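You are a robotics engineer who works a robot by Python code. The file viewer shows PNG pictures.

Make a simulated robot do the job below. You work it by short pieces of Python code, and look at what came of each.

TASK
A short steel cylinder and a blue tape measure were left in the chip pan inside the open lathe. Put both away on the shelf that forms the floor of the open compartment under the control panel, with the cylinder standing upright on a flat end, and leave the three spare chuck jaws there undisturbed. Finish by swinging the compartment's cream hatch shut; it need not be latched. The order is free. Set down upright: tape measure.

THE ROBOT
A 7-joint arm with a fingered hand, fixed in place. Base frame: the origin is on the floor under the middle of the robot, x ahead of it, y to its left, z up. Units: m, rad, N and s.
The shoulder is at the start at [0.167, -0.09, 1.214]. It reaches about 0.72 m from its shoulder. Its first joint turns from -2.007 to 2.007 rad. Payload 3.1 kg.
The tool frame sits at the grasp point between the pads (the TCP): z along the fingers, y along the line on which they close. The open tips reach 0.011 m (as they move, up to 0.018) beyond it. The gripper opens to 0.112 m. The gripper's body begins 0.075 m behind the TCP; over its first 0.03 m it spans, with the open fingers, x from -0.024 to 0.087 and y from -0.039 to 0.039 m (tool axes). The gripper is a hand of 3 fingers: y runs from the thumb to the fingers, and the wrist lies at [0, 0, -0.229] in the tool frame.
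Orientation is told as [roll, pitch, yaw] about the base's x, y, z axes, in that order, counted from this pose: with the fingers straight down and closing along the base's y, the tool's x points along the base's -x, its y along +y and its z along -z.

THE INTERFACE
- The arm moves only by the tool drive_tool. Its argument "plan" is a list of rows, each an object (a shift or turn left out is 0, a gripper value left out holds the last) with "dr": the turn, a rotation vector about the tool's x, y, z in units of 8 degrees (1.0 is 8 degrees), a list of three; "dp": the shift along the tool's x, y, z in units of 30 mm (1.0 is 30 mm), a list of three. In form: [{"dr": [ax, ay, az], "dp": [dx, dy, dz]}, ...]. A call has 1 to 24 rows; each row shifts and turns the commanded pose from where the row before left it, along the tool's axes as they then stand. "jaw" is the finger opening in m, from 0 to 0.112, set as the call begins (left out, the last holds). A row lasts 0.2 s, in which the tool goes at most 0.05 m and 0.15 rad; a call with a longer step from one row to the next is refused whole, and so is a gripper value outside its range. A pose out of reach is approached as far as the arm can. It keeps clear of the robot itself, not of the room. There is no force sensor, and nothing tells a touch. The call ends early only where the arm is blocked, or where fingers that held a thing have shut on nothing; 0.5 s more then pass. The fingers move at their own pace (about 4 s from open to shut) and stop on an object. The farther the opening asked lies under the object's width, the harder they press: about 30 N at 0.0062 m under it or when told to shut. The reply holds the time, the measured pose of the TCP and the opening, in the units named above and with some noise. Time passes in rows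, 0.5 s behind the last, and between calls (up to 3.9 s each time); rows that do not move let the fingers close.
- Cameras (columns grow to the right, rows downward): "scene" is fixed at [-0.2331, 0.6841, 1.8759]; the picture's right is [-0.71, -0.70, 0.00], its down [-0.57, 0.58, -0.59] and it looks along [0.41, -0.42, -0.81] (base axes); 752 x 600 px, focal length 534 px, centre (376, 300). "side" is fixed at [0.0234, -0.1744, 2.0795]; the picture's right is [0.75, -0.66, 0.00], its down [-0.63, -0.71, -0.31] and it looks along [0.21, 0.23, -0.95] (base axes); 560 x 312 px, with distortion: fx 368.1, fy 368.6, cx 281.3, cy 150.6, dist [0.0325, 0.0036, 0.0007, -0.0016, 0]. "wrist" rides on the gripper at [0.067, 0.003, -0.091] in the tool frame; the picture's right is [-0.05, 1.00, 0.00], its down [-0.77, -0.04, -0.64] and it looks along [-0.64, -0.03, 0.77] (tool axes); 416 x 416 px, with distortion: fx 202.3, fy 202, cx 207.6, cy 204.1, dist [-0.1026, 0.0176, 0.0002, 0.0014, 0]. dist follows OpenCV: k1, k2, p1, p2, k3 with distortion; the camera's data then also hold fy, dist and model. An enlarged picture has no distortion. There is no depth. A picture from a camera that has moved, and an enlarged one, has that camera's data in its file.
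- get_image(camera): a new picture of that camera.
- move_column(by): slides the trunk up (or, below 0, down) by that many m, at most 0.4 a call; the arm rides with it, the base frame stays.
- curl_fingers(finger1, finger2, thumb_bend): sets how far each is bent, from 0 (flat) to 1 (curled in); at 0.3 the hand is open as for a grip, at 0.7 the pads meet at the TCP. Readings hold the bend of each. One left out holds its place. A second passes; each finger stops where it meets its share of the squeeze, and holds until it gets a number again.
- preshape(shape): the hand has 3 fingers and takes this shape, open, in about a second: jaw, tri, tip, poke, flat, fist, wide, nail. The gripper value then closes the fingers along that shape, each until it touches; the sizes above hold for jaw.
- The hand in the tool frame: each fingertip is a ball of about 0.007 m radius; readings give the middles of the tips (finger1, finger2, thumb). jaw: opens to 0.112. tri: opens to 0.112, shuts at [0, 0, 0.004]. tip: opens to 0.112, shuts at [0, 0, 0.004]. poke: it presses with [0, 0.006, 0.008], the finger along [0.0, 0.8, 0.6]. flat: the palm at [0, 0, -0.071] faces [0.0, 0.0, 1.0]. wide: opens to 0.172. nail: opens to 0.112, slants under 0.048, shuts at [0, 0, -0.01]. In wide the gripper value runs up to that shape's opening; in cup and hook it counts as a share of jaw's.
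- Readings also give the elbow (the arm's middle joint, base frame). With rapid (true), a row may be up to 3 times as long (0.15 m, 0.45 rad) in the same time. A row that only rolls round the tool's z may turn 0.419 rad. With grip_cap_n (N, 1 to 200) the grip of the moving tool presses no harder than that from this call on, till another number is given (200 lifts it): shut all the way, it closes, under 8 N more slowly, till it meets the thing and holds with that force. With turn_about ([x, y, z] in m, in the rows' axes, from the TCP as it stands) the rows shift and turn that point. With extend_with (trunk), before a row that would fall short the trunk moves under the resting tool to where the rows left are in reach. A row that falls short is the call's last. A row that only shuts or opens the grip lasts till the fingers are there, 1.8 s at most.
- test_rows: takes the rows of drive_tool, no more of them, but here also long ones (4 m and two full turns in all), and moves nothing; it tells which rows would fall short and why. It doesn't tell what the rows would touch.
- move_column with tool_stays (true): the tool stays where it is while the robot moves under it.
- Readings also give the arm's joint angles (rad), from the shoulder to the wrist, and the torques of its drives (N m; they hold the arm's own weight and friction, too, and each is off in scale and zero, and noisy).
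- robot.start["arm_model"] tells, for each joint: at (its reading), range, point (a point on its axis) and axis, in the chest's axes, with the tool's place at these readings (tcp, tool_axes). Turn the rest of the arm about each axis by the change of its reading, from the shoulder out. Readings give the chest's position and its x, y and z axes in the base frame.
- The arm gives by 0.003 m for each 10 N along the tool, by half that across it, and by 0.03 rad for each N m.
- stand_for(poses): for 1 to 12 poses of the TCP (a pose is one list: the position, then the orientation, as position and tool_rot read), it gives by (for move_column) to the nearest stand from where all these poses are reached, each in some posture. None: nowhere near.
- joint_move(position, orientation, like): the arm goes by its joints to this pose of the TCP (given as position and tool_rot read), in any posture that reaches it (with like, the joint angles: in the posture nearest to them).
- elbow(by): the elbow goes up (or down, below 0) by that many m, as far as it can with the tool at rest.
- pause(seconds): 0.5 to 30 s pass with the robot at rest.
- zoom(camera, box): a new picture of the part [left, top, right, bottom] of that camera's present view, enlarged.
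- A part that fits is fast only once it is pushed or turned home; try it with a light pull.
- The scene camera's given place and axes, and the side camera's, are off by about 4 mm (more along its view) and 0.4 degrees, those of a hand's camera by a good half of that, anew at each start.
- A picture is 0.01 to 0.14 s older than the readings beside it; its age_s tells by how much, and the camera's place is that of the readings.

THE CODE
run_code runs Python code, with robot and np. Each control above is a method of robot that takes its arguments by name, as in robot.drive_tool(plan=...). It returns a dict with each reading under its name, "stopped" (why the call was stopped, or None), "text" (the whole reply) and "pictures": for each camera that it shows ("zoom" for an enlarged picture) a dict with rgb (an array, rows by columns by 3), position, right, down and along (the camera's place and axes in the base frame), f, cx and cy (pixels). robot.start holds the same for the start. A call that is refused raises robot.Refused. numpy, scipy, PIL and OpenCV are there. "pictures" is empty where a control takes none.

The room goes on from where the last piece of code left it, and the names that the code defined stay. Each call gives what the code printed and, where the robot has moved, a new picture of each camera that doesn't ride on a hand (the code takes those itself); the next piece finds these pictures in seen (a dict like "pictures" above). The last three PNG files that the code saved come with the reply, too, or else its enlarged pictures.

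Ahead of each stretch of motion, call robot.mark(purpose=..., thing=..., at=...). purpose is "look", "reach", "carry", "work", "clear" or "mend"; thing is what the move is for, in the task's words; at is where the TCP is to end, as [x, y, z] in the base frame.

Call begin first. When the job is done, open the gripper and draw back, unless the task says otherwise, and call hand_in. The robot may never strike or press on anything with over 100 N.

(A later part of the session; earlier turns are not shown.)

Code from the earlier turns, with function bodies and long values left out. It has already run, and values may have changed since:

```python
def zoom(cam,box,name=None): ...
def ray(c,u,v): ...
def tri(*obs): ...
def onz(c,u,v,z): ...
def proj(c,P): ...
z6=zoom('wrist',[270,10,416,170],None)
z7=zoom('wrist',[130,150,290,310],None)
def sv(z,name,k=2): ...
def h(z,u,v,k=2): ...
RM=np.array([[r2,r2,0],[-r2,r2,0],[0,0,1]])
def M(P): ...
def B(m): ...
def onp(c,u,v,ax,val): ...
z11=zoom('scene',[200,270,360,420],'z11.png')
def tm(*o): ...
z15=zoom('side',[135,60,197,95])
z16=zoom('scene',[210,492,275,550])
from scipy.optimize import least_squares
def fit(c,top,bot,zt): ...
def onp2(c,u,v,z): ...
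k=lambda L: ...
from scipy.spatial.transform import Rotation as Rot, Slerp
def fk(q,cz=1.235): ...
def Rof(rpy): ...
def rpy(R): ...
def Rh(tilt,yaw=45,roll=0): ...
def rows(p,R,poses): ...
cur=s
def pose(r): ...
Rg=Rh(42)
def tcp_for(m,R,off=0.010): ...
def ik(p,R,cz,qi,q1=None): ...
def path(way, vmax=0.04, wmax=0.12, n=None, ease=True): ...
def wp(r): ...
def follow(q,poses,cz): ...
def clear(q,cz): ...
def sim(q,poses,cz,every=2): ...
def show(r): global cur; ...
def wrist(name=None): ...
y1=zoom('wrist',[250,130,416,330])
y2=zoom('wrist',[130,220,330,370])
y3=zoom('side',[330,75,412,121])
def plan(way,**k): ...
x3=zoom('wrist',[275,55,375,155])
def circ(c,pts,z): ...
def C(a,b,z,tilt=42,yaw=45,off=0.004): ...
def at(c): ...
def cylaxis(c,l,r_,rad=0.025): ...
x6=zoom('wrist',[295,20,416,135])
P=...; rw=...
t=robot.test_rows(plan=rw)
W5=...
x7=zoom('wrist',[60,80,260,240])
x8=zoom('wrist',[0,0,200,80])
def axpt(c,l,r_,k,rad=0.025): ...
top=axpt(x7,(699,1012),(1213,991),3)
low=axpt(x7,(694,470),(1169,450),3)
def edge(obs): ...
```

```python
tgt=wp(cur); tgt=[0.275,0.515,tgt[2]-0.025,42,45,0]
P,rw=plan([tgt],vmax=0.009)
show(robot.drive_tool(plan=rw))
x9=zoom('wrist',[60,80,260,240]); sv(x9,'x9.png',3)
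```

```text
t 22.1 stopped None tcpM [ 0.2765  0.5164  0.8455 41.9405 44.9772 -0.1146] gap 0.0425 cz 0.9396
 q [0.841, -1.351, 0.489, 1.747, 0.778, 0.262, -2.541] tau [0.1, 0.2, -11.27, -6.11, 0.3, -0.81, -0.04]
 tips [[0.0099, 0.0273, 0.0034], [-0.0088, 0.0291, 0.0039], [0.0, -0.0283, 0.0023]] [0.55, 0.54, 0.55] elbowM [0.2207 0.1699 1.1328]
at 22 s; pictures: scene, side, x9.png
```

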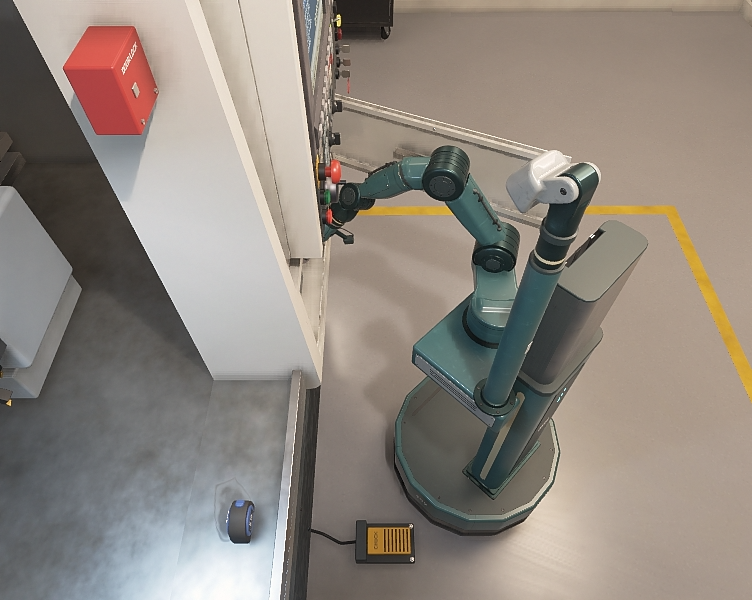

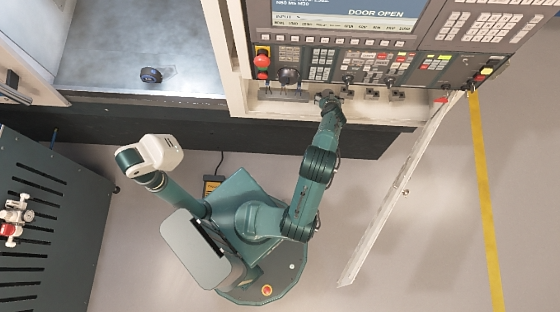

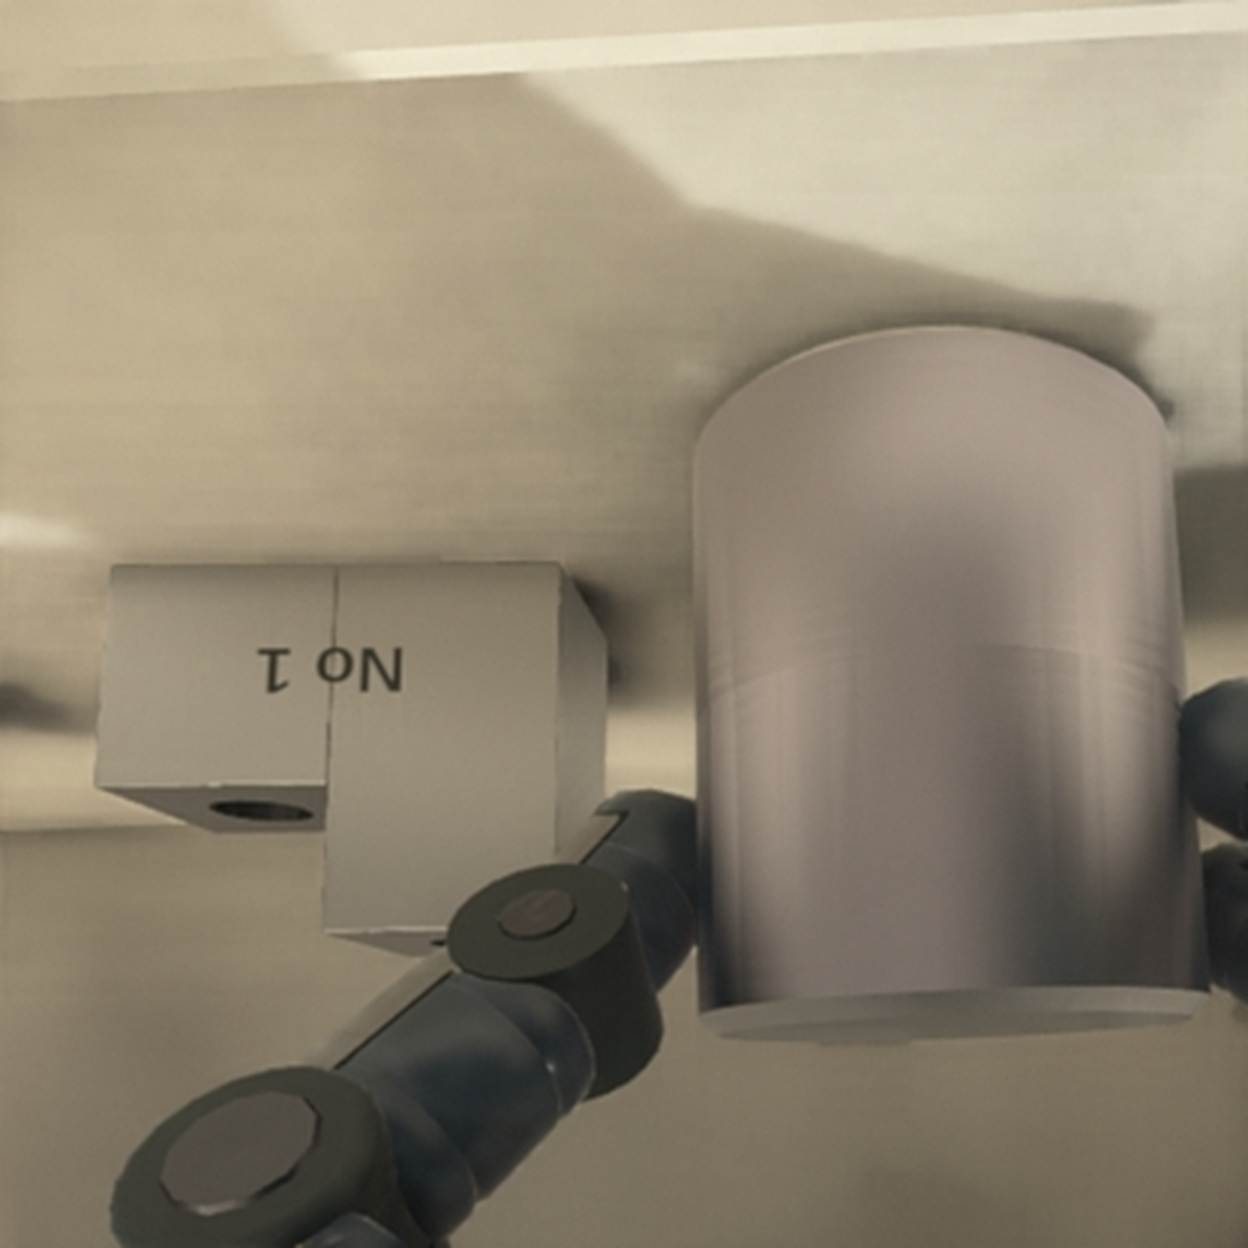

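```python
robot.mark(purpose='clear',thing='steel cylinder',at=[float(x) for x in cur['position']])
show(robot.drive_tool(plan=[{'dp':[0,0,0]}],jaw=0.066))
gT=C(-0.3965,0.571,0.836)
P,rw=plan([C(0.272,0.465,0.872),C(0.2,0.412,0.885),C(0.05,0.40,0.89),C(-0.14,0.405,0.905),C(-0.31,0.46,0.92),C(-0.3965,0.525,0.912)],vmax=0.04)
sim(cur['joint angles'],P,cur['chest position'][2],3)
t=robot.test_rows(plan=rw); print(len(rw),t['text'])
t2=robot.test_rows(plan=rows(*pose(cur),P[1::2]+[P[-1],(B(gT[:3]),Rg)])); print(t2['text'])
if 'every row is in reach' in t['text'] and 'every row is in reach' in t2['text'] and cur['finger_gap']>0.06:
    robot.mark(purpose='reach',thing='tape measure',at=at(gT))
    show(robot.drive_tool(plan=rw,jaw=0.098))
    W6=wrist('w6.png')
    x4=zoom('side',[280,70,380,130]); sv(x4,'x4.png')
    u1=zoom('wrist',[150,60,270,180]); sv(u1,'u1.png')
```

```text
t 23.8 stopped None tcpM [ 0.2754  0.5165  0.8466 42.1124 45.2064 -0.1146] gap 0.0652 cz 0.9393
 q [0.846, -1.354, 0.494, 1.744, 0.784, 0.262, -2.546] tau [-0.75, 0.32, -8.12, -3.38, 0.08, -0.35, 0.04]
 tips [[0.0096, 0.0392, 0.0049], [-0.01, 0.0402, 0.0044], [0.0, -0.0415, 0.0028]] [0.47, 0.47, 0.47] elbowM [0.2234 0.1695 1.1295]
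0 [0.275 0.505 0.853] [ 0.86 -1.37  0.46  1.78  0.78  0.27 -2.54] 0.0 (np.float64(0.056), 'hand', 'panel')
3 [0.235 0.423 0.885] [ 0.97 -1.54  0.11  2.13  0.67  0.23 -2.38] 0.0 (np.float64(0.095), 'hand', 'panel')
6 [0.12  0.4   0.891] [ 1.07 -2.09  0.07  2.15 -0.66  0.25 -0.75] 0.0 (np.float64(0.109), 'hand', 'panel')
9 [0.002 0.398 0.896] [ 0.87 -2.36  0.17  1.99 -0.92  0.57 -0.17] 0.0 (np.float64(0.083), 'hand', 'wall')
12 [-0.115  0.401  0.906] [ 0.5  -2.34  0.38  1.65 -0.84  0.9  -0.05] 0.0 (np.float64(0.08), 'hand', 'wall')
15 [-0.23   0.422  0.918] [ 0.06 -2.08  0.67  1.12 -0.75  1.18 -0.11] 0.0 (np.float64(0.126), 'elbow', 'knobs')
18 [-0.336  0.472  0.922] [-0.57 -1.45  0.9   0.68 -0.71  1.35 -0.24] 0.0 (np.float64(0.116), 'hand', 'rail')
21 [-0.396  0.522  0.915] [-1.09 -0.82  1.03  0.46 -0.67  1.34 -0.4 ] 0.0 (np.float64(0.086), 'cam', 'rail')
22 every row is in reach
fingertips at the last pose, as now bent (base frame): [[0.059, 0.674, 0.904], [0.069, 0.685, 0.918], [0.12, 0.621, 0.912]]
every row is in reach
fingertips at the last pose, as now bent (base frame): [[0.091, 0.706, 0.828], [0.101, 0.717, 0.841], [0.152, 0.654, 0.836]]
t 29.4 stopped None tcpM [-0.3958  0.5221  0.9146 41.8259 45.1491  0.0573] gap 0.0979 cz 0.9398
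 q [-1.11, -0.789, 0.923, 0.648, -0.677, 1.269, -0.351] tau [-0.29, 0.28, -9.96, -3.54, -0.35, -0.27, 0.01]
 tips [[0.0103, 0.0549, 0.0049], [-0.0102, 0.0548, 0.0039], [-0.0005, -0.0572, 0.0043]] [0.35, 0.35, 0.35] elbowM [-0.1871  0.2667  1.0554]
at 29 s; pictures: scene, side, w6.png, x4.png, u1.png
```

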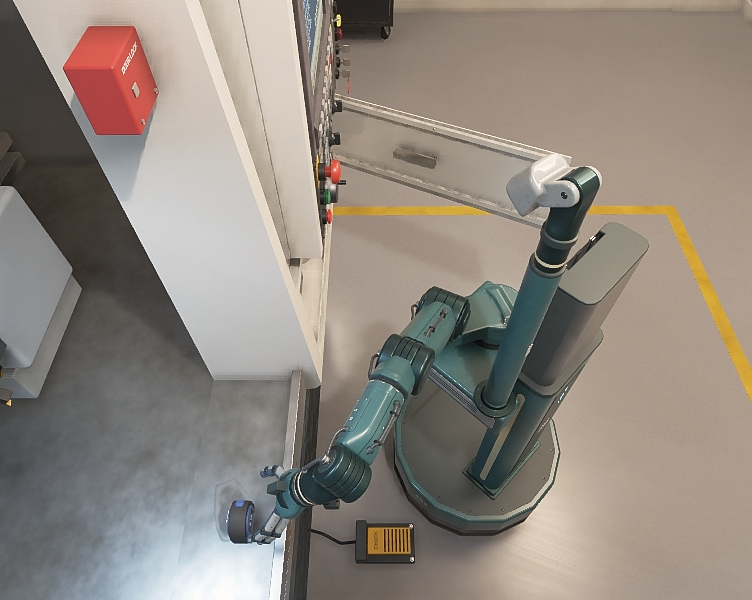

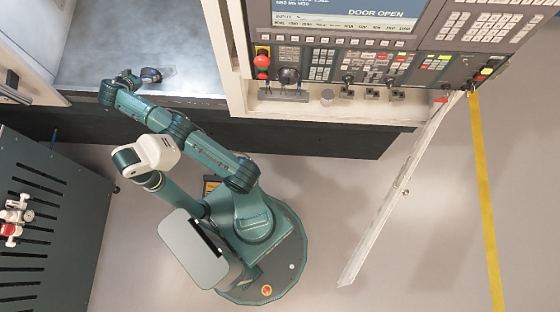

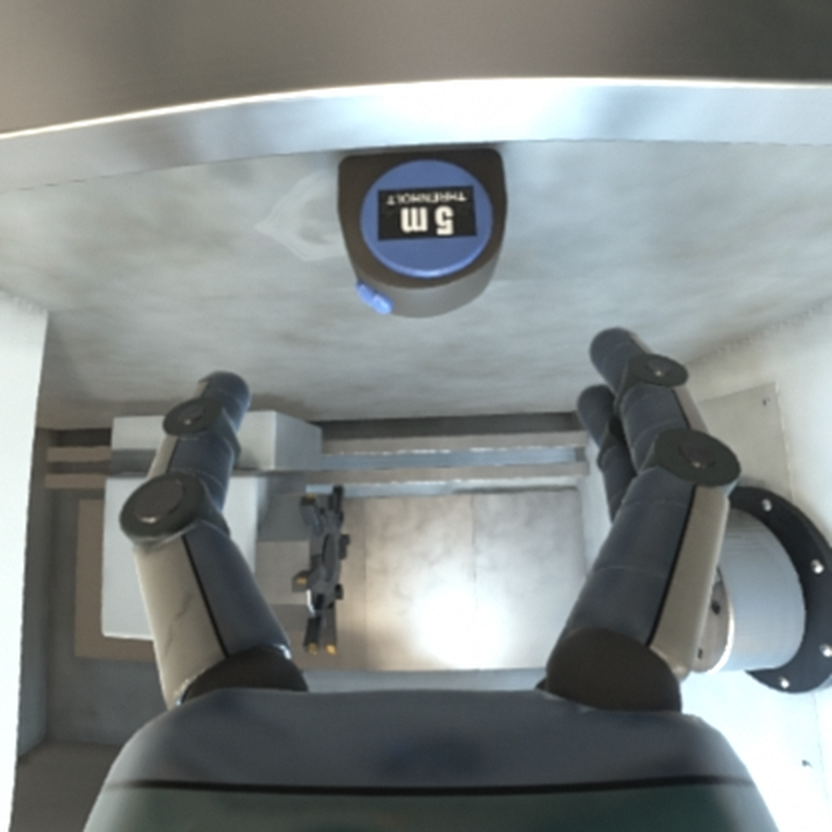

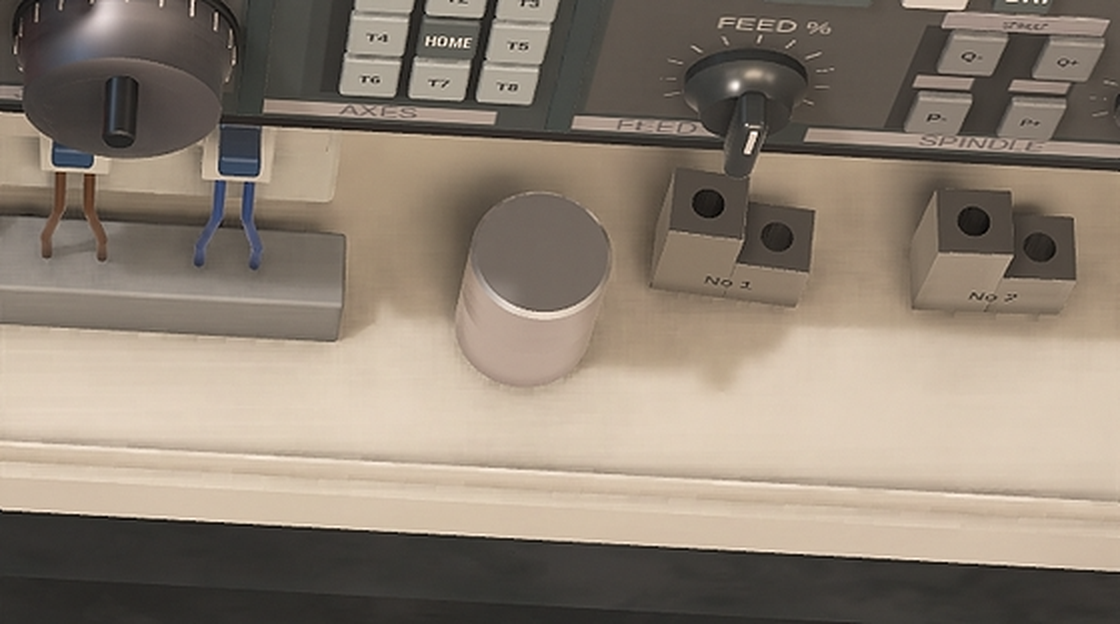

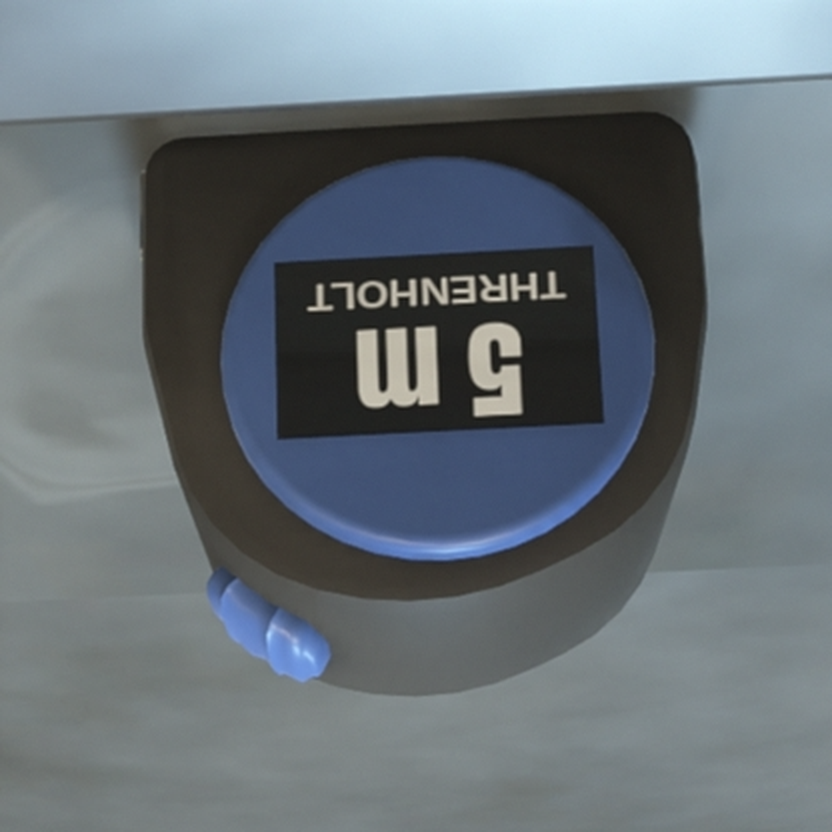

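```python
L={'TL':(h(u1,604,422),h(x3,630,513),h(x6,762,406)),'TR':(h(u1,278,439),h(x3,322,528),h(x6,410,428)),'BL':(h(u1,593,246),h(x3,603,349),h(x6,719,231)),'BR':(h(u1,274,262),h(x3,300,365),h(x6,378,253))}
for k_,o in L.items(): print(k_,tm(*o))
for bb in (0.55,0.554):
    print(bb,[onp(*o[0],1,bb) for o in L.values()])
for u,v in [(146,170),(142,320),(172,455),(215,540),(300,583),(415,600),(520,580),(610,533),(670,470),(707,330),(696,160),(660,113),(175,140)]: print('profile',onp(*h(u1,u,v),1,0.557))
print('cyl now',onp(*h(x4,541,252),2,0.864))
```

```text
TL (array([-0.42  ,  0.5547,  0.8487]), [0.0005, 0.0015, 0.001])
TR (array([-0.3815,  0.5549,  0.8487]), [0.0004, 0.0014, 0.001])
BL (array([-0.42  ,  0.5547,  0.8255]), [0.0005, 0.0014, 0.001])
BR (array([-0.3813,  0.5549,  0.8254]), [0.0005, 0.0014, 0.001])
0.55 [array([-0.4198,  0.55  ,  0.8512]), array([-0.3824,  0.55  ,  0.8514]), array([-0.4197,  0.55  ,  0.8289]), array([-0.3823,  0.55  ,  0.8288])]
0.554 [array([-0.4204,  0.554 ,  0.8487]), array([-0.3819,  0.554 ,  0.8489]), array([-0.4203,  0.554 ,  0.8258]), array([-0.3818,  0.554 ,  0.8257])]
profile [-0.3655  0.557   0.8096]
profile [-0.365   0.557   0.8303]
profile [-0.3686  0.557   0.8485]
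profile [-0.3738  0.557   0.8598]
profile [-0.3839  0.557   0.8657]
profile [-0.3975  0.557   0.8685]
profile [-0.4099  0.557   0.8665]
profile [-0.4208  0.557   0.8611]
profile [-0.4283  0.557   0.8535]
profile [-0.4339  0.557   0.8354]
profile [-0.434   0.557   0.8123]
profile [-0.43    0.557   0.8055]
profile [-0.3691  0.557   0.8056]
cyl now [0.2742 0.5179 0.864 ]
at 29 s; pictures: none, as the robot has not moved
```

```python
gT=C(-0.3985,0.5715,0.832)
robot.mark(purpose='reach',thing='tape measure',at=at(gT))
P,rw=plan([gT],vmax=0.026)
show(robot.drive_tool(plan=rw))
if cur['stopped'] is None and np.linalg.norm(np.array(wp(cur)[:3])-gT[:3])<0.004:
    show(robot.drive_tool(plan=[{'dp':[0,0,0]}],jaw=0.0,grip_cap_n=20))
W7=wrist('w7.png')
x1=zoom('scene',[200,470,325,570],'x1.png')
x4=zoom('side',[105,50,185,110]); sv(x4,'x4.png')
```

```text
t 30.9 stopped None tcpM [-0.3975  0.5717  0.8346 41.8259 45.1491 -0.0573] gap 0.0979 cz 0.9398
 q [-1.143, -0.654, 1.127, 0.6, -0.695, 1.084, -0.325] tau [-0.13, -0.12, -11.04, -3.46, -0.36, -0.27, 0.06]
 tips [[0.0103, 0.0549, 0.0049], [-0.0102, 0.0548, 0.0039], [-0.0005, -0.0572, 0.0043]] [0.35, 0.35, 0.35] elbowM [-0.1974  0.292   1.0128]
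t 33.6 stopped None tcpM [-0.3973  0.5717  0.8343 41.8832 45.1491 -0.0573] gap 0.0647 cz 0.9399
 q [-1.141, -0.658, 1.127, 0.602, -0.696, 1.082, -0.325] tau [-1.0, 0.32, -10.44, -3.61, -0.16, -0.05, 0.04]
 tips [[0.0103, 0.0399, 0.0042], [-0.01, 0.0383, 0.0041], [0.0005, -0.0386, 0.0041]] [0.46, 0.47, 0.48] elbowM [-0.1978  0.2927  1.0092]
at 34 s; pictures: scene, side, w7.png, x1.png, x4.png
```

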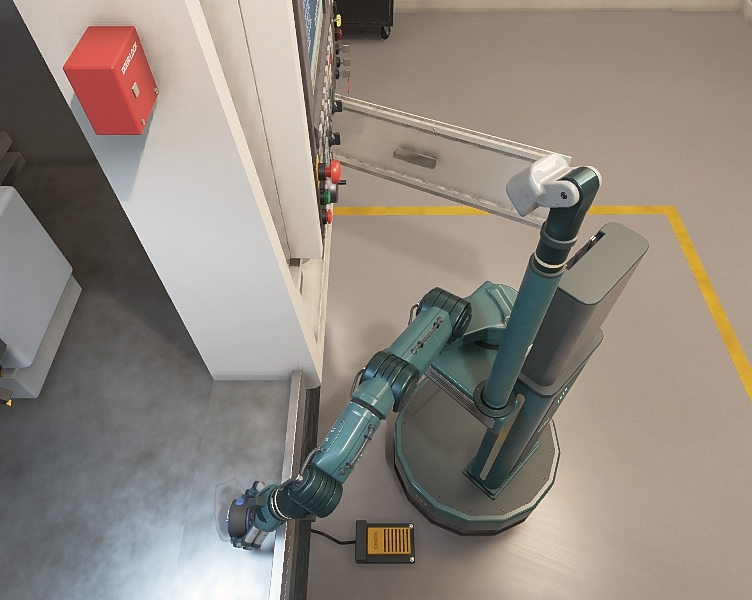

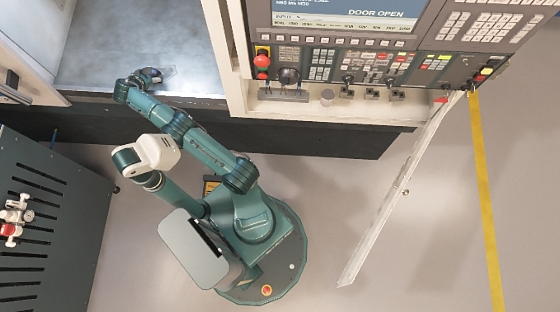

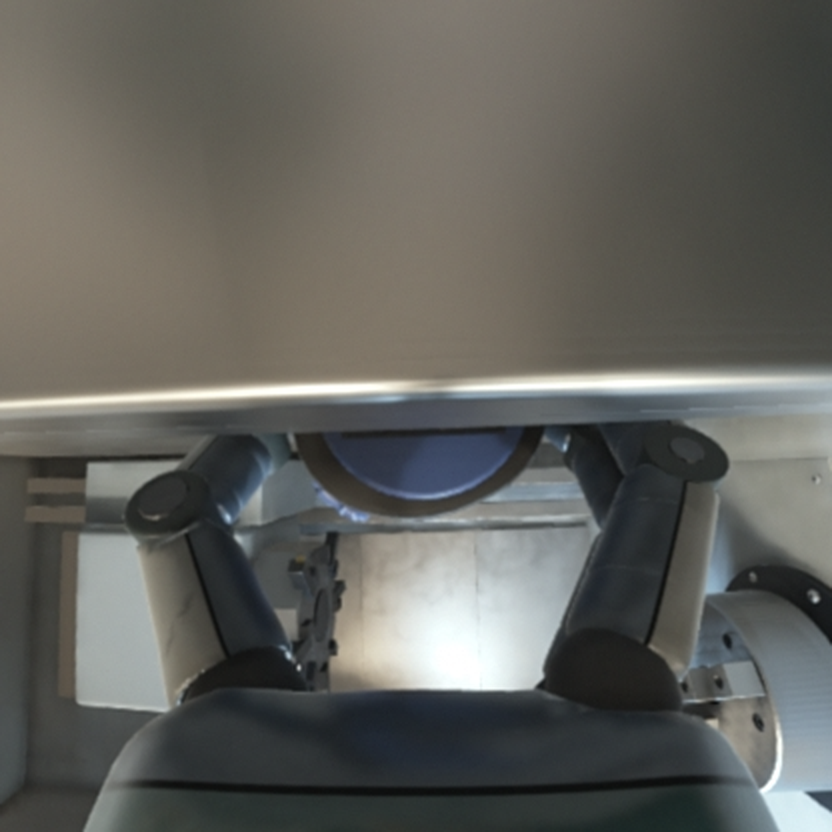

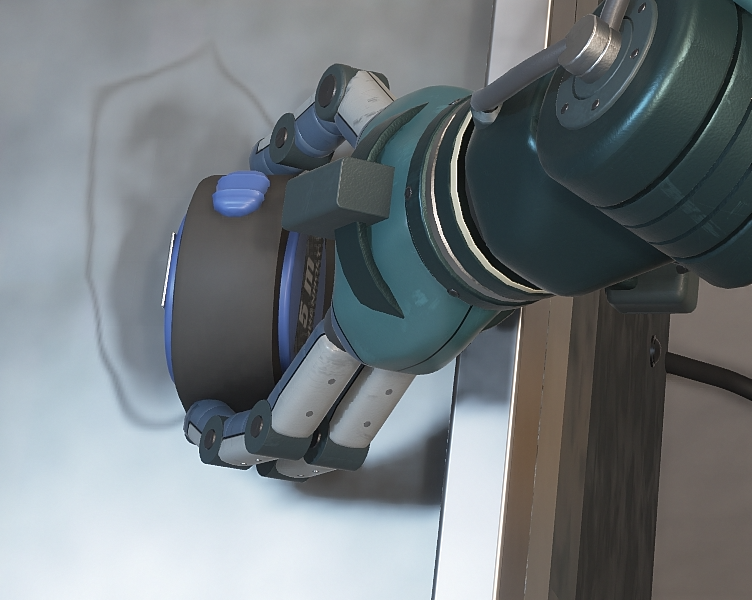

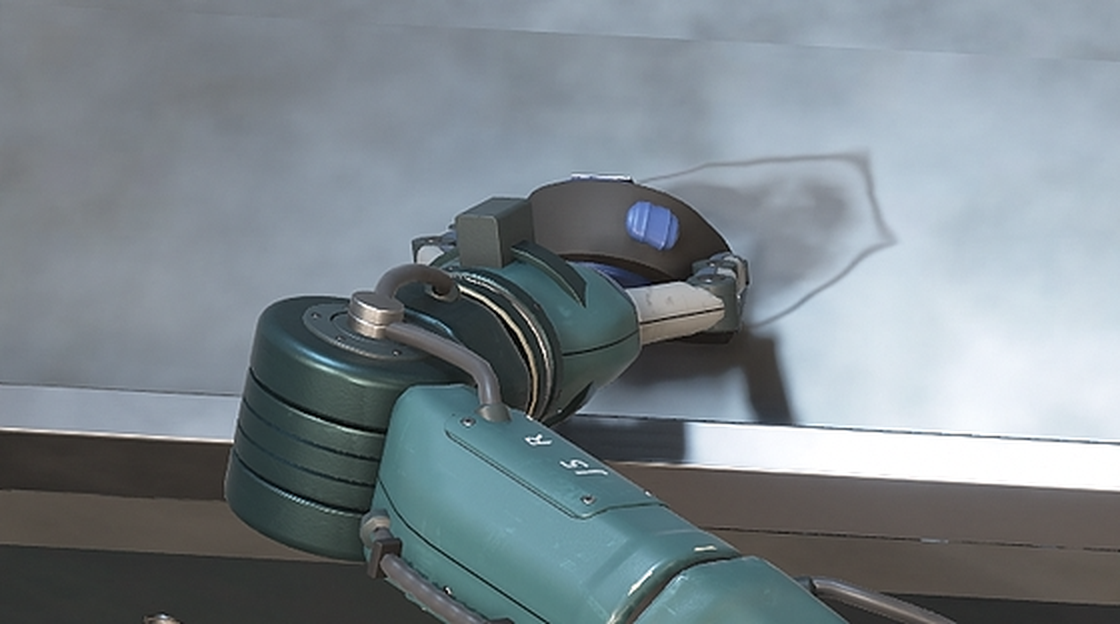

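```python
graspT=wp(cur)
robot.mark(purpose='carry',thing='tape measure',at=at(C(0.40,0.507,0.832)))
P,rw=plan([C(-0.39,0.566,0.912)],vmax=0.026)
t=robot.test_rows(plan=rw); print(len(rw),t['text'])
if 'every row is in reach' in t['text']:
    show(robot.drive_tool(plan=rw))
    W8=wrist('w8.png')
    x1=zoom('scene',[195,450,320,550],'x1.png')
    u2=zoom('wrist',[125,105,295,275]); sv(u2,'u2.png')
```

```text
6 every row is in reach
fingertips at the last pose, as now bent (base frame): [[0.089, 0.698, 0.905], [0.099, 0.707, 0.92], [0.149, 0.647, 0.913]]
t 35.2 stopped None tcpM [-0.3928  0.5615  0.9134 41.9978 44.6334 -0.1146] gap 0.0647 cz 0.9376
 q [-1.243, -0.545, 0.977, 0.553, -0.646, 1.236, -0.461] tau [0.18, -0.1, -11.49, -4.33, -0.78, -0.5, 0.06]
 tips [[0.01, 0.041, 0.0053], [-0.01, 0.0383, 0.0041], [0.0005, -0.0386, 0.0041]] [0.46, 0.47, 0.48] elbowM [-0.2012  0.2831  1.043 ]
at 35 s; pictures: scene, side, w8.png, x1.png, u2.png
```

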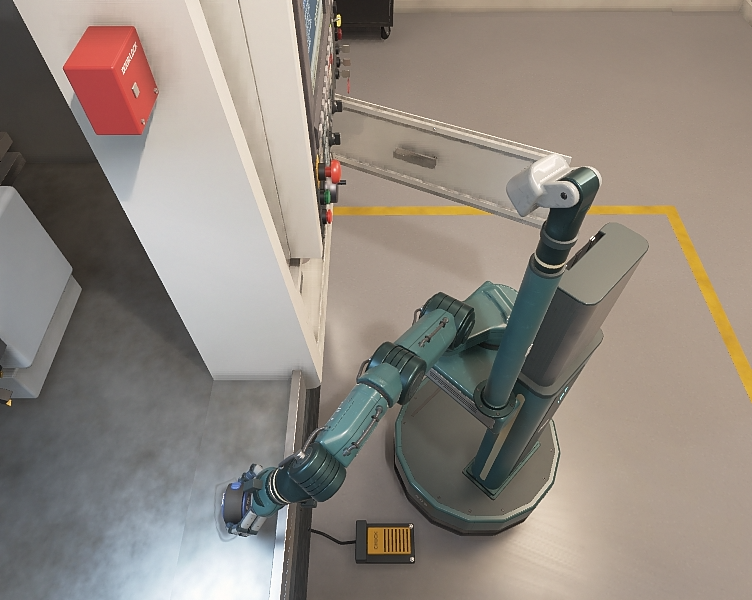

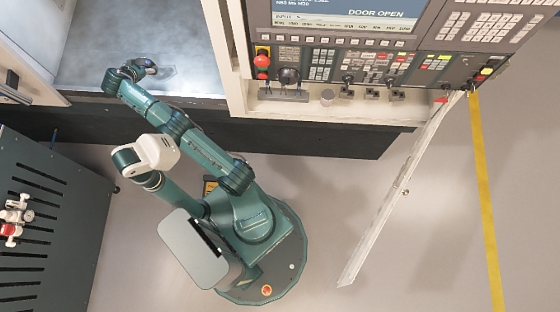

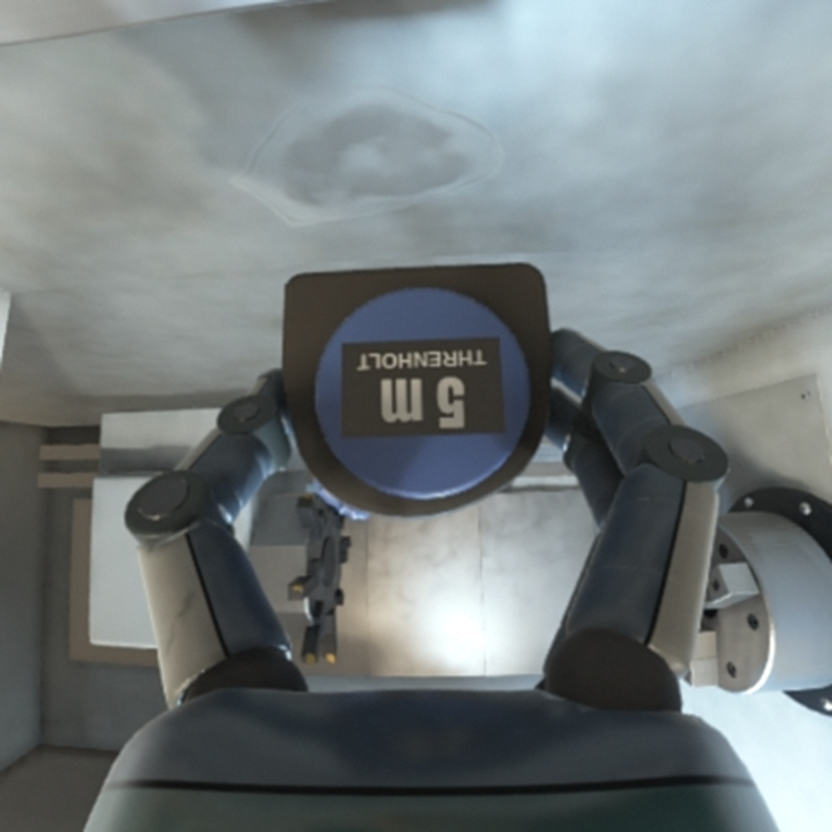

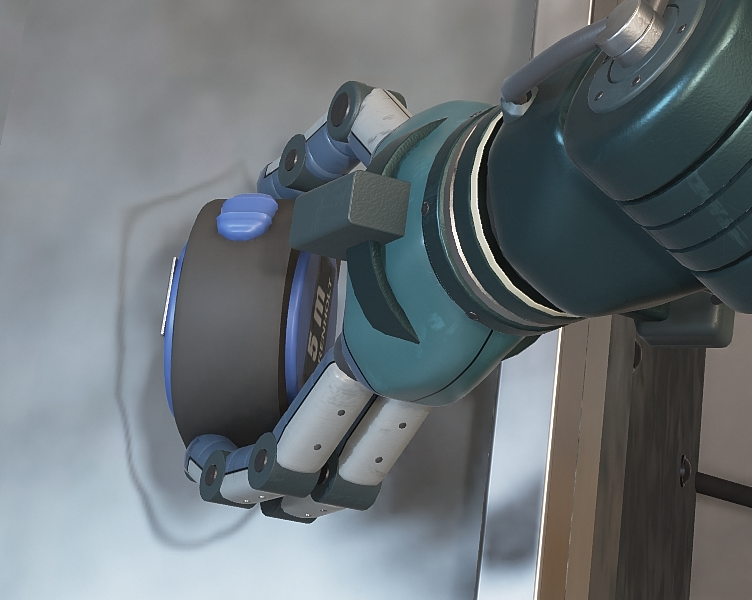

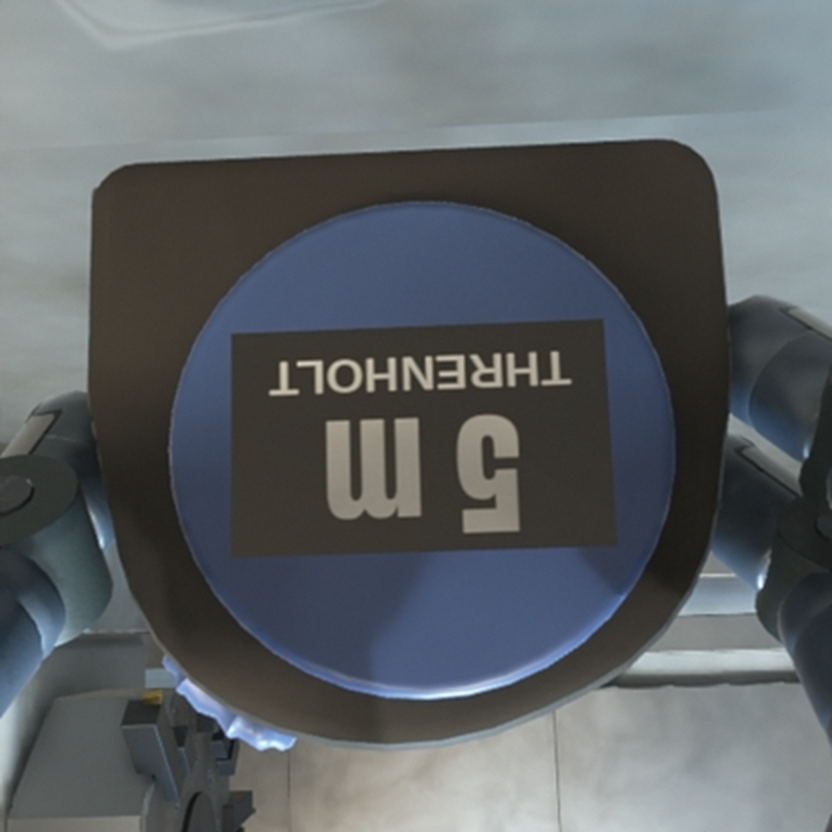

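```python
def tapepose(c,px,k=2):
    # px: label corners TL,TR,BL,BR (L = -a side)
    X=np.array([[-.0193,0,.0115],[.0193,0,.0115],[-.0193,0,-.0115],[.0193,0,-.0115]])
    U=(np.array(px,float)+.5)/k-.5
    def res(x): return (proj(c,(Rot.from_rotvec(x[3:]).apply(X)+x[:3])@RM.T)-U).ravel()
    f=least_squares(res,np.r_[np.array(wp(cur)[:3])+[0,-0.02,0],0,0,0]); return f.x[:3].round(4),np.degrees(f.x[3:]).round(1),np.abs(f.fun).max().round(2)
print(tapepose(u2,[(617,545),(232,557),(604,319),(231,334)]))
P,rw=plan([C(-0.29,0.445,0.912),C(-0.14,0.392,0.895),C(0.05,0.39,0.88),C(0.29,0.412,0.872),C(0.385,0.46,0.867),C(0.398,0.503,0.856)],vmax=0.043)
sim(cur['joint angles'],P,cur['chest position'][2],2)
t=robot.test_rows(plan=rw); print(len(rw),t['text'])
```

```text
(array([-0.3922,  0.5457,  0.9158]), array([-1.9,  0.3,  0.1]), np.float64(0.37))
0 [-0.386  0.549  0.914] [-1.19 -0.62  0.95  0.6  -0.66  1.24 -0.42] 0.0 (np.float64(0.068), 'cam', 'rail')
2 [-0.347  0.493  0.915] [-0.83 -1.14  0.76  0.96 -0.73  1.2  -0.19] 0.0 (np.float64(0.101), 'hand', 'rail')
4 [-0.285  0.439  0.915] [-0.53 -1.54  0.56  1.32 -0.78  1.16 -0.01] 0.0 (np.float64(0.119), 'elbow', 'knobs')
6 [-0.211  0.404  0.907] [-0.27 -1.82  0.37  1.66 -0.83  1.07  0.13] 0.0 (np.float64(0.118), 'elbow', 'knobs')
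8 [-0.131  0.389  0.897] [-0.04 -1.99  0.18  1.97 -0.9   0.95  0.21] 0.0 (np.float64(0.095), 'hand', 'wall')
10 [-0.048  0.388  0.89 ] [ 0.17 -2.03  0.    2.23 -0.99  0.78  0.19] 0.0 (np.float64(0.09), 'hand', 'wall')
12 [0.034 0.387 0.884] [ 0.36 -1.94 -0.15  2.43 -1.07  0.58  0.07] 0.0 (np.float64(0.102), 'hand', 'wall')
14 [0.116 0.389 0.88 ] [ 0.56 -1.72 -0.22  2.51 -1.02  0.29 -0.28] 0.0 (np.float64(0.124), 'hand', 'panel')
16 [0.199 0.396 0.878] [ 0.84 -1.55 -0.06  2.37  0.43  0.12 -2.06] 0.0 (np.float64(0.12), 'hand', 'panel')
18 [0.28  0.408 0.875] [ 1.08 -1.48  0.18  2.07  0.94  0.32 -2.78] 0.0 (np.float64(0.113), 'hand', 'panel')
20 [0.358 0.434 0.872] [ 1.03 -1.23  0.39  1.79  0.89  0.49 -2.85] 0.0 (np.float64(0.095), 'hand', 'panel')
22 [0.396 0.487 0.863] [ 0.86 -1.03  0.57  1.52  0.81  0.56 -2.78] 0.0 (np.float64(0.063), 'hand', 'panel')
23 [0.398 0.5   0.859] [ 0.82 -1.    0.61  1.48  0.79  0.56 -2.76] 0.0 (np.float64(0.055), 'hand', 'panel')
24 every row is in reach
fingertips at the last pose, as now bent (base frame): [[0.605, 0.098, 0.848], [0.617, 0.106, 0.863], [0.667, 0.046, 0.856]]
at 35 s; pictures: scene, side
```

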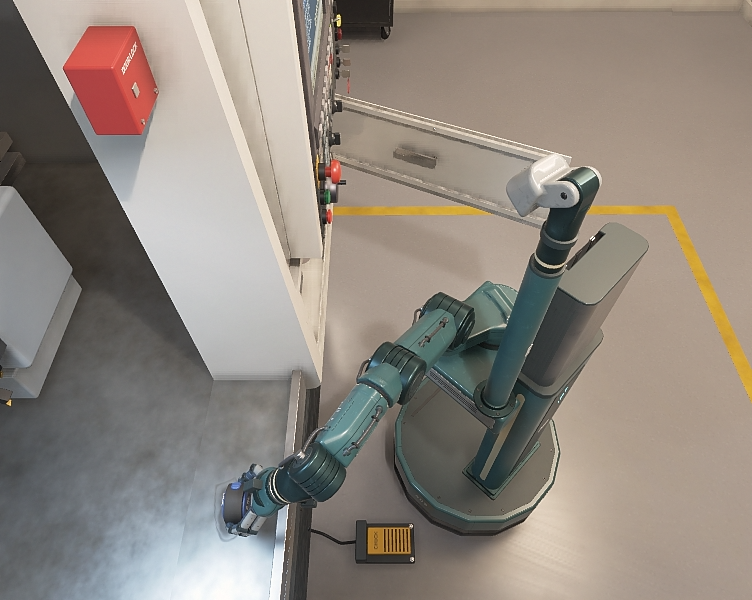

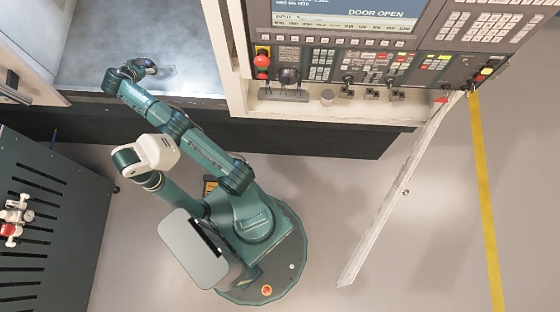

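```python
P,rw=plan([C(-0.29,0.445,0.912,41),C(-0.14,0.392,0.898,38),C(0.05,0.39,0.888,36),C(0.29,0.412,0.877,38),C(0.385,0.46,0.868,42),C(0.398,0.502,0.856,43)],vmax=0.043)
sim(cur['joint angles'],P,cur['chest position'][2],2)
t=robot.test_rows(plan=rw); print(len(rw),t['text'])
if 'every row is in reach' in t['text']:
    show(robot.drive_tool(plan=rw))
    W9=wrist('w9.png')
    x4=zoom('side',[310,70,410,130]); sv(x4,'x4.png')
    u3=zoom('wrist',[125,105,295,275]); sv(u3,'u3.png')
```

```text
0 [-0.386  0.55   0.914] [-1.19 -0.62  0.95  0.6  -0.66  1.24 -0.42] 0.0 (np.float64(0.068), 'cam', 'rail')
2 [-0.347  0.493  0.915] [-0.83 -1.13  0.76  0.96 -0.72  1.2  -0.2 ] 0.0 (np.float64(0.101), 'hand', 'rail')
4 [-0.285  0.44   0.915] [-0.54 -1.52  0.55  1.31 -0.75  1.16 -0.03] 0.0 (np.float64(0.118), 'elbow', 'knobs')
6 [-0.211  0.404  0.908] [-0.29 -1.78  0.36  1.63 -0.77  1.07  0.07] 0.0 (np.float64(0.115), 'elbow', 'knobs')
8 [-0.131  0.389  0.9  ] [-0.06 -1.93  0.16  1.93 -0.78  0.95  0.08] 0.0 (np.float64(0.09), 'hand', 'wall')
10 [-0.048  0.388  0.896] [ 0.13 -1.94 -0.02  2.16 -0.79  0.8  -0.04] 0.0 (np.float64(0.083), 'hand', 'wall')
12 [0.034 0.388 0.892] [ 0.32 -1.84 -0.17  2.33 -0.74  0.62 -0.3 ] 0.0 (np.float64(0.094), 'hand', 'wall')
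14 [0.116 0.39  0.888] [ 0.51 -1.63 -0.23  2.41 -0.52  0.41 -0.81] 0.0 (np.float64(0.099), 'hand', 'knobs')
16 [0.198 0.396 0.885] [ 0.74 -1.45 -0.11  2.31  0.15  0.3  -1.77] 0.0 (np.float64(0.098), 'hand', 'knobs')
18 [0.28  0.408 0.881] [ 0.93 -1.34  0.12  2.08  0.64  0.39 -2.48] 0.0 (np.float64(0.095), 'hand', 'knobs')
20 [0.358 0.434 0.875] [ 0.98 -1.19  0.36  1.79  0.81  0.51 -2.77] 0.0 (np.float64(0.089), 'hand', 'panel')
22 [0.396 0.486 0.863] [ 0.87 -1.04  0.57  1.53  0.84  0.55 -2.81] 0.0 (np.float64(0.066), 'hand', 'panel')
23 [0.398 0.499 0.859] [ 0.84 -1.01  0.61  1.49  0.84  0.55 -2.8 ] 0.0 (np.float64(0.06), 'hand', 'panel')
24 every row is in reach
fingertips at the last pose, as now bent (base frame): [[0.604, 0.097, 0.848], [0.616, 0.105, 0.863], [0.666, 0.045, 0.856]]
t 41.1 stopped None tcpM [ 0.4004  0.498   0.8586 43.1437 45.3783 -0.0573] gap 0.0646 cz 0.9389
 q [0.855, -1.025, 0.618, 1.477, 0.843, 0.559, -2.813] tau [-0.66, 0.36, -9.98, -4.29, 0.41, -0.31, 0.06]
 tips [[0.01, 0.041, 0.0053], [-0.01, 0.0383, 0.0041], [0.0005, -0.0386, 0.0041]] [0.46, 0.47, 0.48] elbowM [0.2781 0.1634 1.1134]
at 41 s; pictures: scene, side, w9.png, x4.png, u3.png
```

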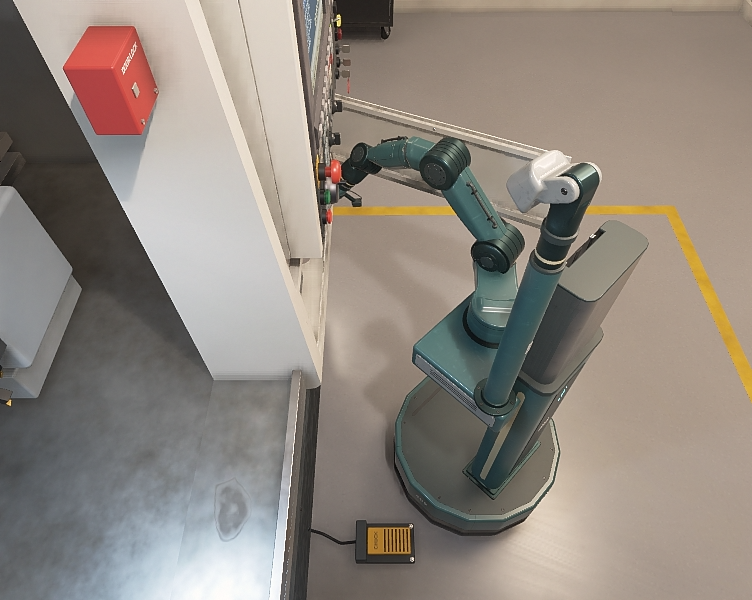

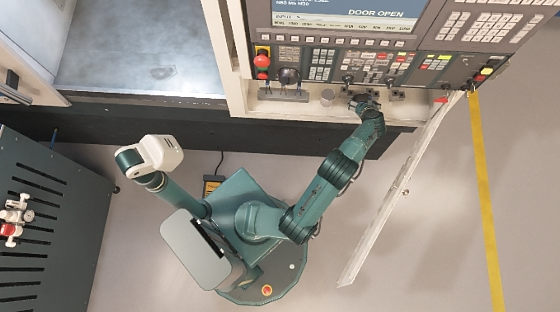

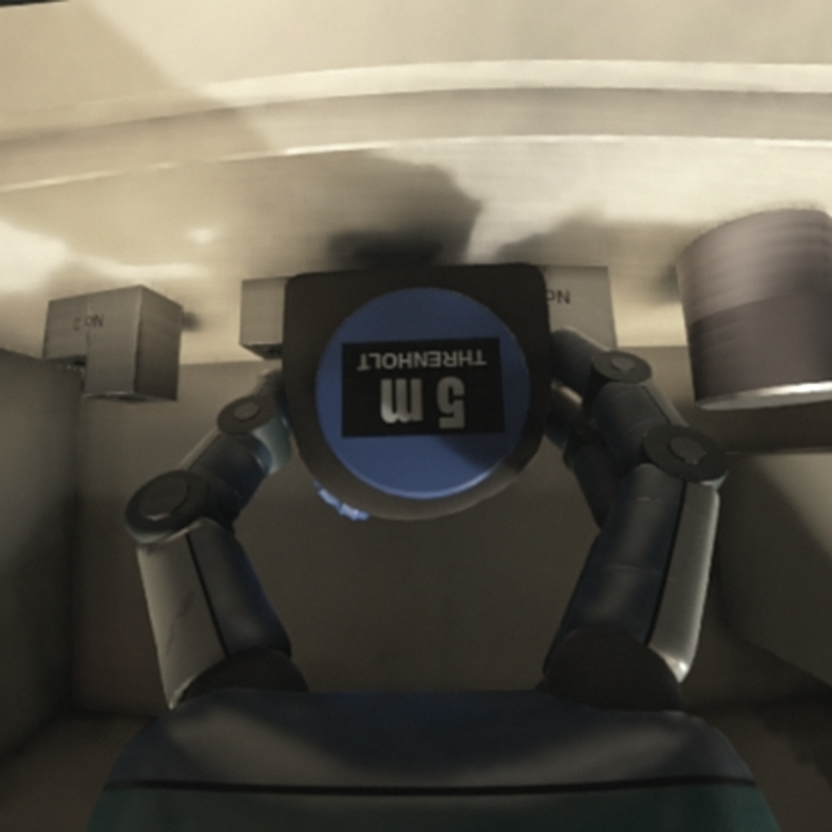

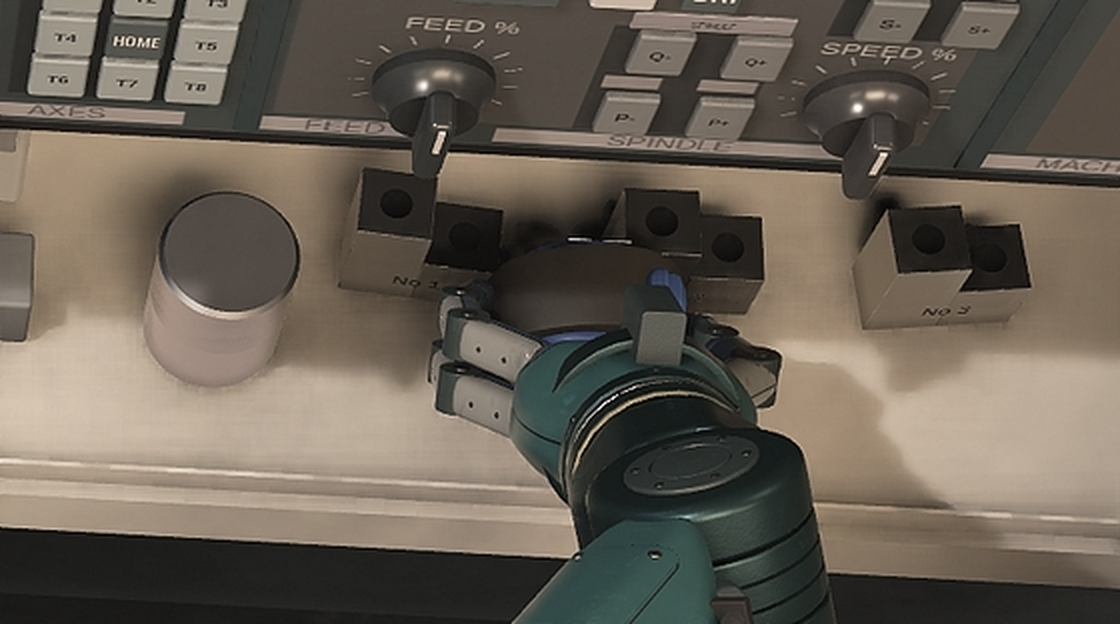

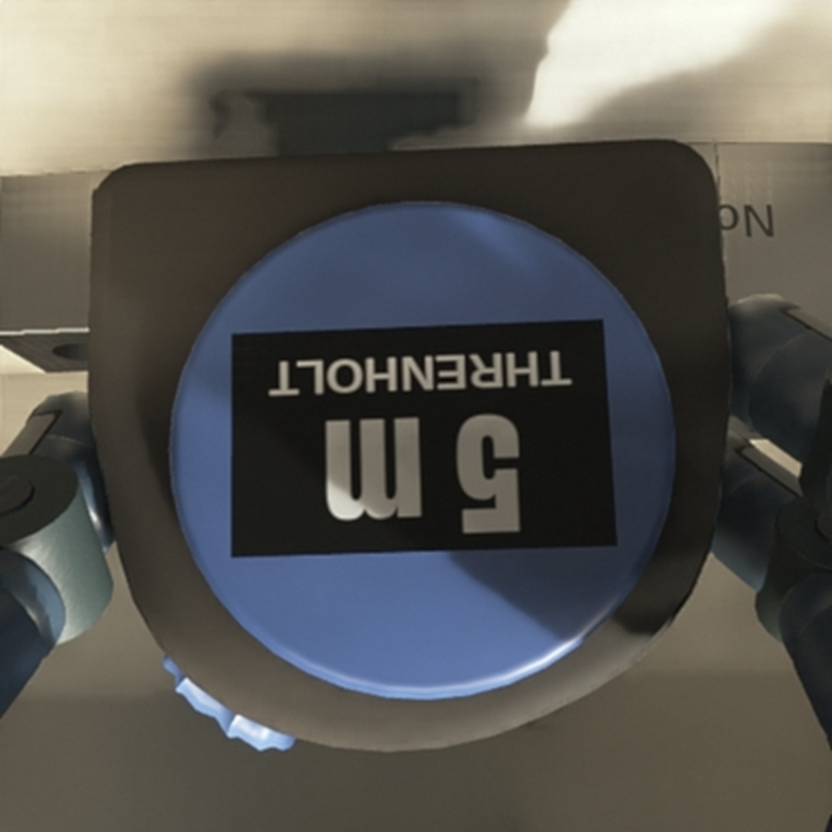

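```python
print(tapepose(u3,[(617,545),(232,557),(604,319),(231,334)]), 'clip by side cam',onp(*h(x4,600,241),2,0.888),'jaw2 front',onp(*h(x4,750,312),2,0.804))
w_=wp(cur); tgt=[w_[0],w_[1]+0.003,w_[2]-0.0243,43.2,45.1,0]
P,rw=plan([tgt],vmax=0.009)
show(robot.drive_tool(plan=rw))
u4=zoom('wrist',[100,80,320,280]); sv(u4,'u4.png')
x4=zoom('side',[310,70,410,130]); sv(x4,'x4.png')
```

```text
(array([0.3993, 0.4824, 0.8611]), array([-0.9,  0.1,  0.8]), np.float64(0.37)) clip by side cam [0.399  0.5173 0.888 ] jaw2 front [0.4718 0.5356 0.804 ]
t 42.4 stopped None tcpM [ 0.4014  0.5038  0.8348 42.9718 44.4042  0.4584] gap 0.0647 cz 0.9391
 q [0.92, -1.107, 0.71, 1.419, 0.878, 0.524, -2.833] tau [0.26, -0.04, -9.66, -3.24, 0.28, -0.22, 0.06]
 tips [[0.01, 0.041, 0.0053], [-0.01, 0.0383, 0.0041], [0.0005, -0.0386, 0.0041]] [0.46, 0.47, 0.48] elbowM [0.2783 0.168  1.094 ]
at 42 s; pictures: scene, side, u4.png, x4.png
```

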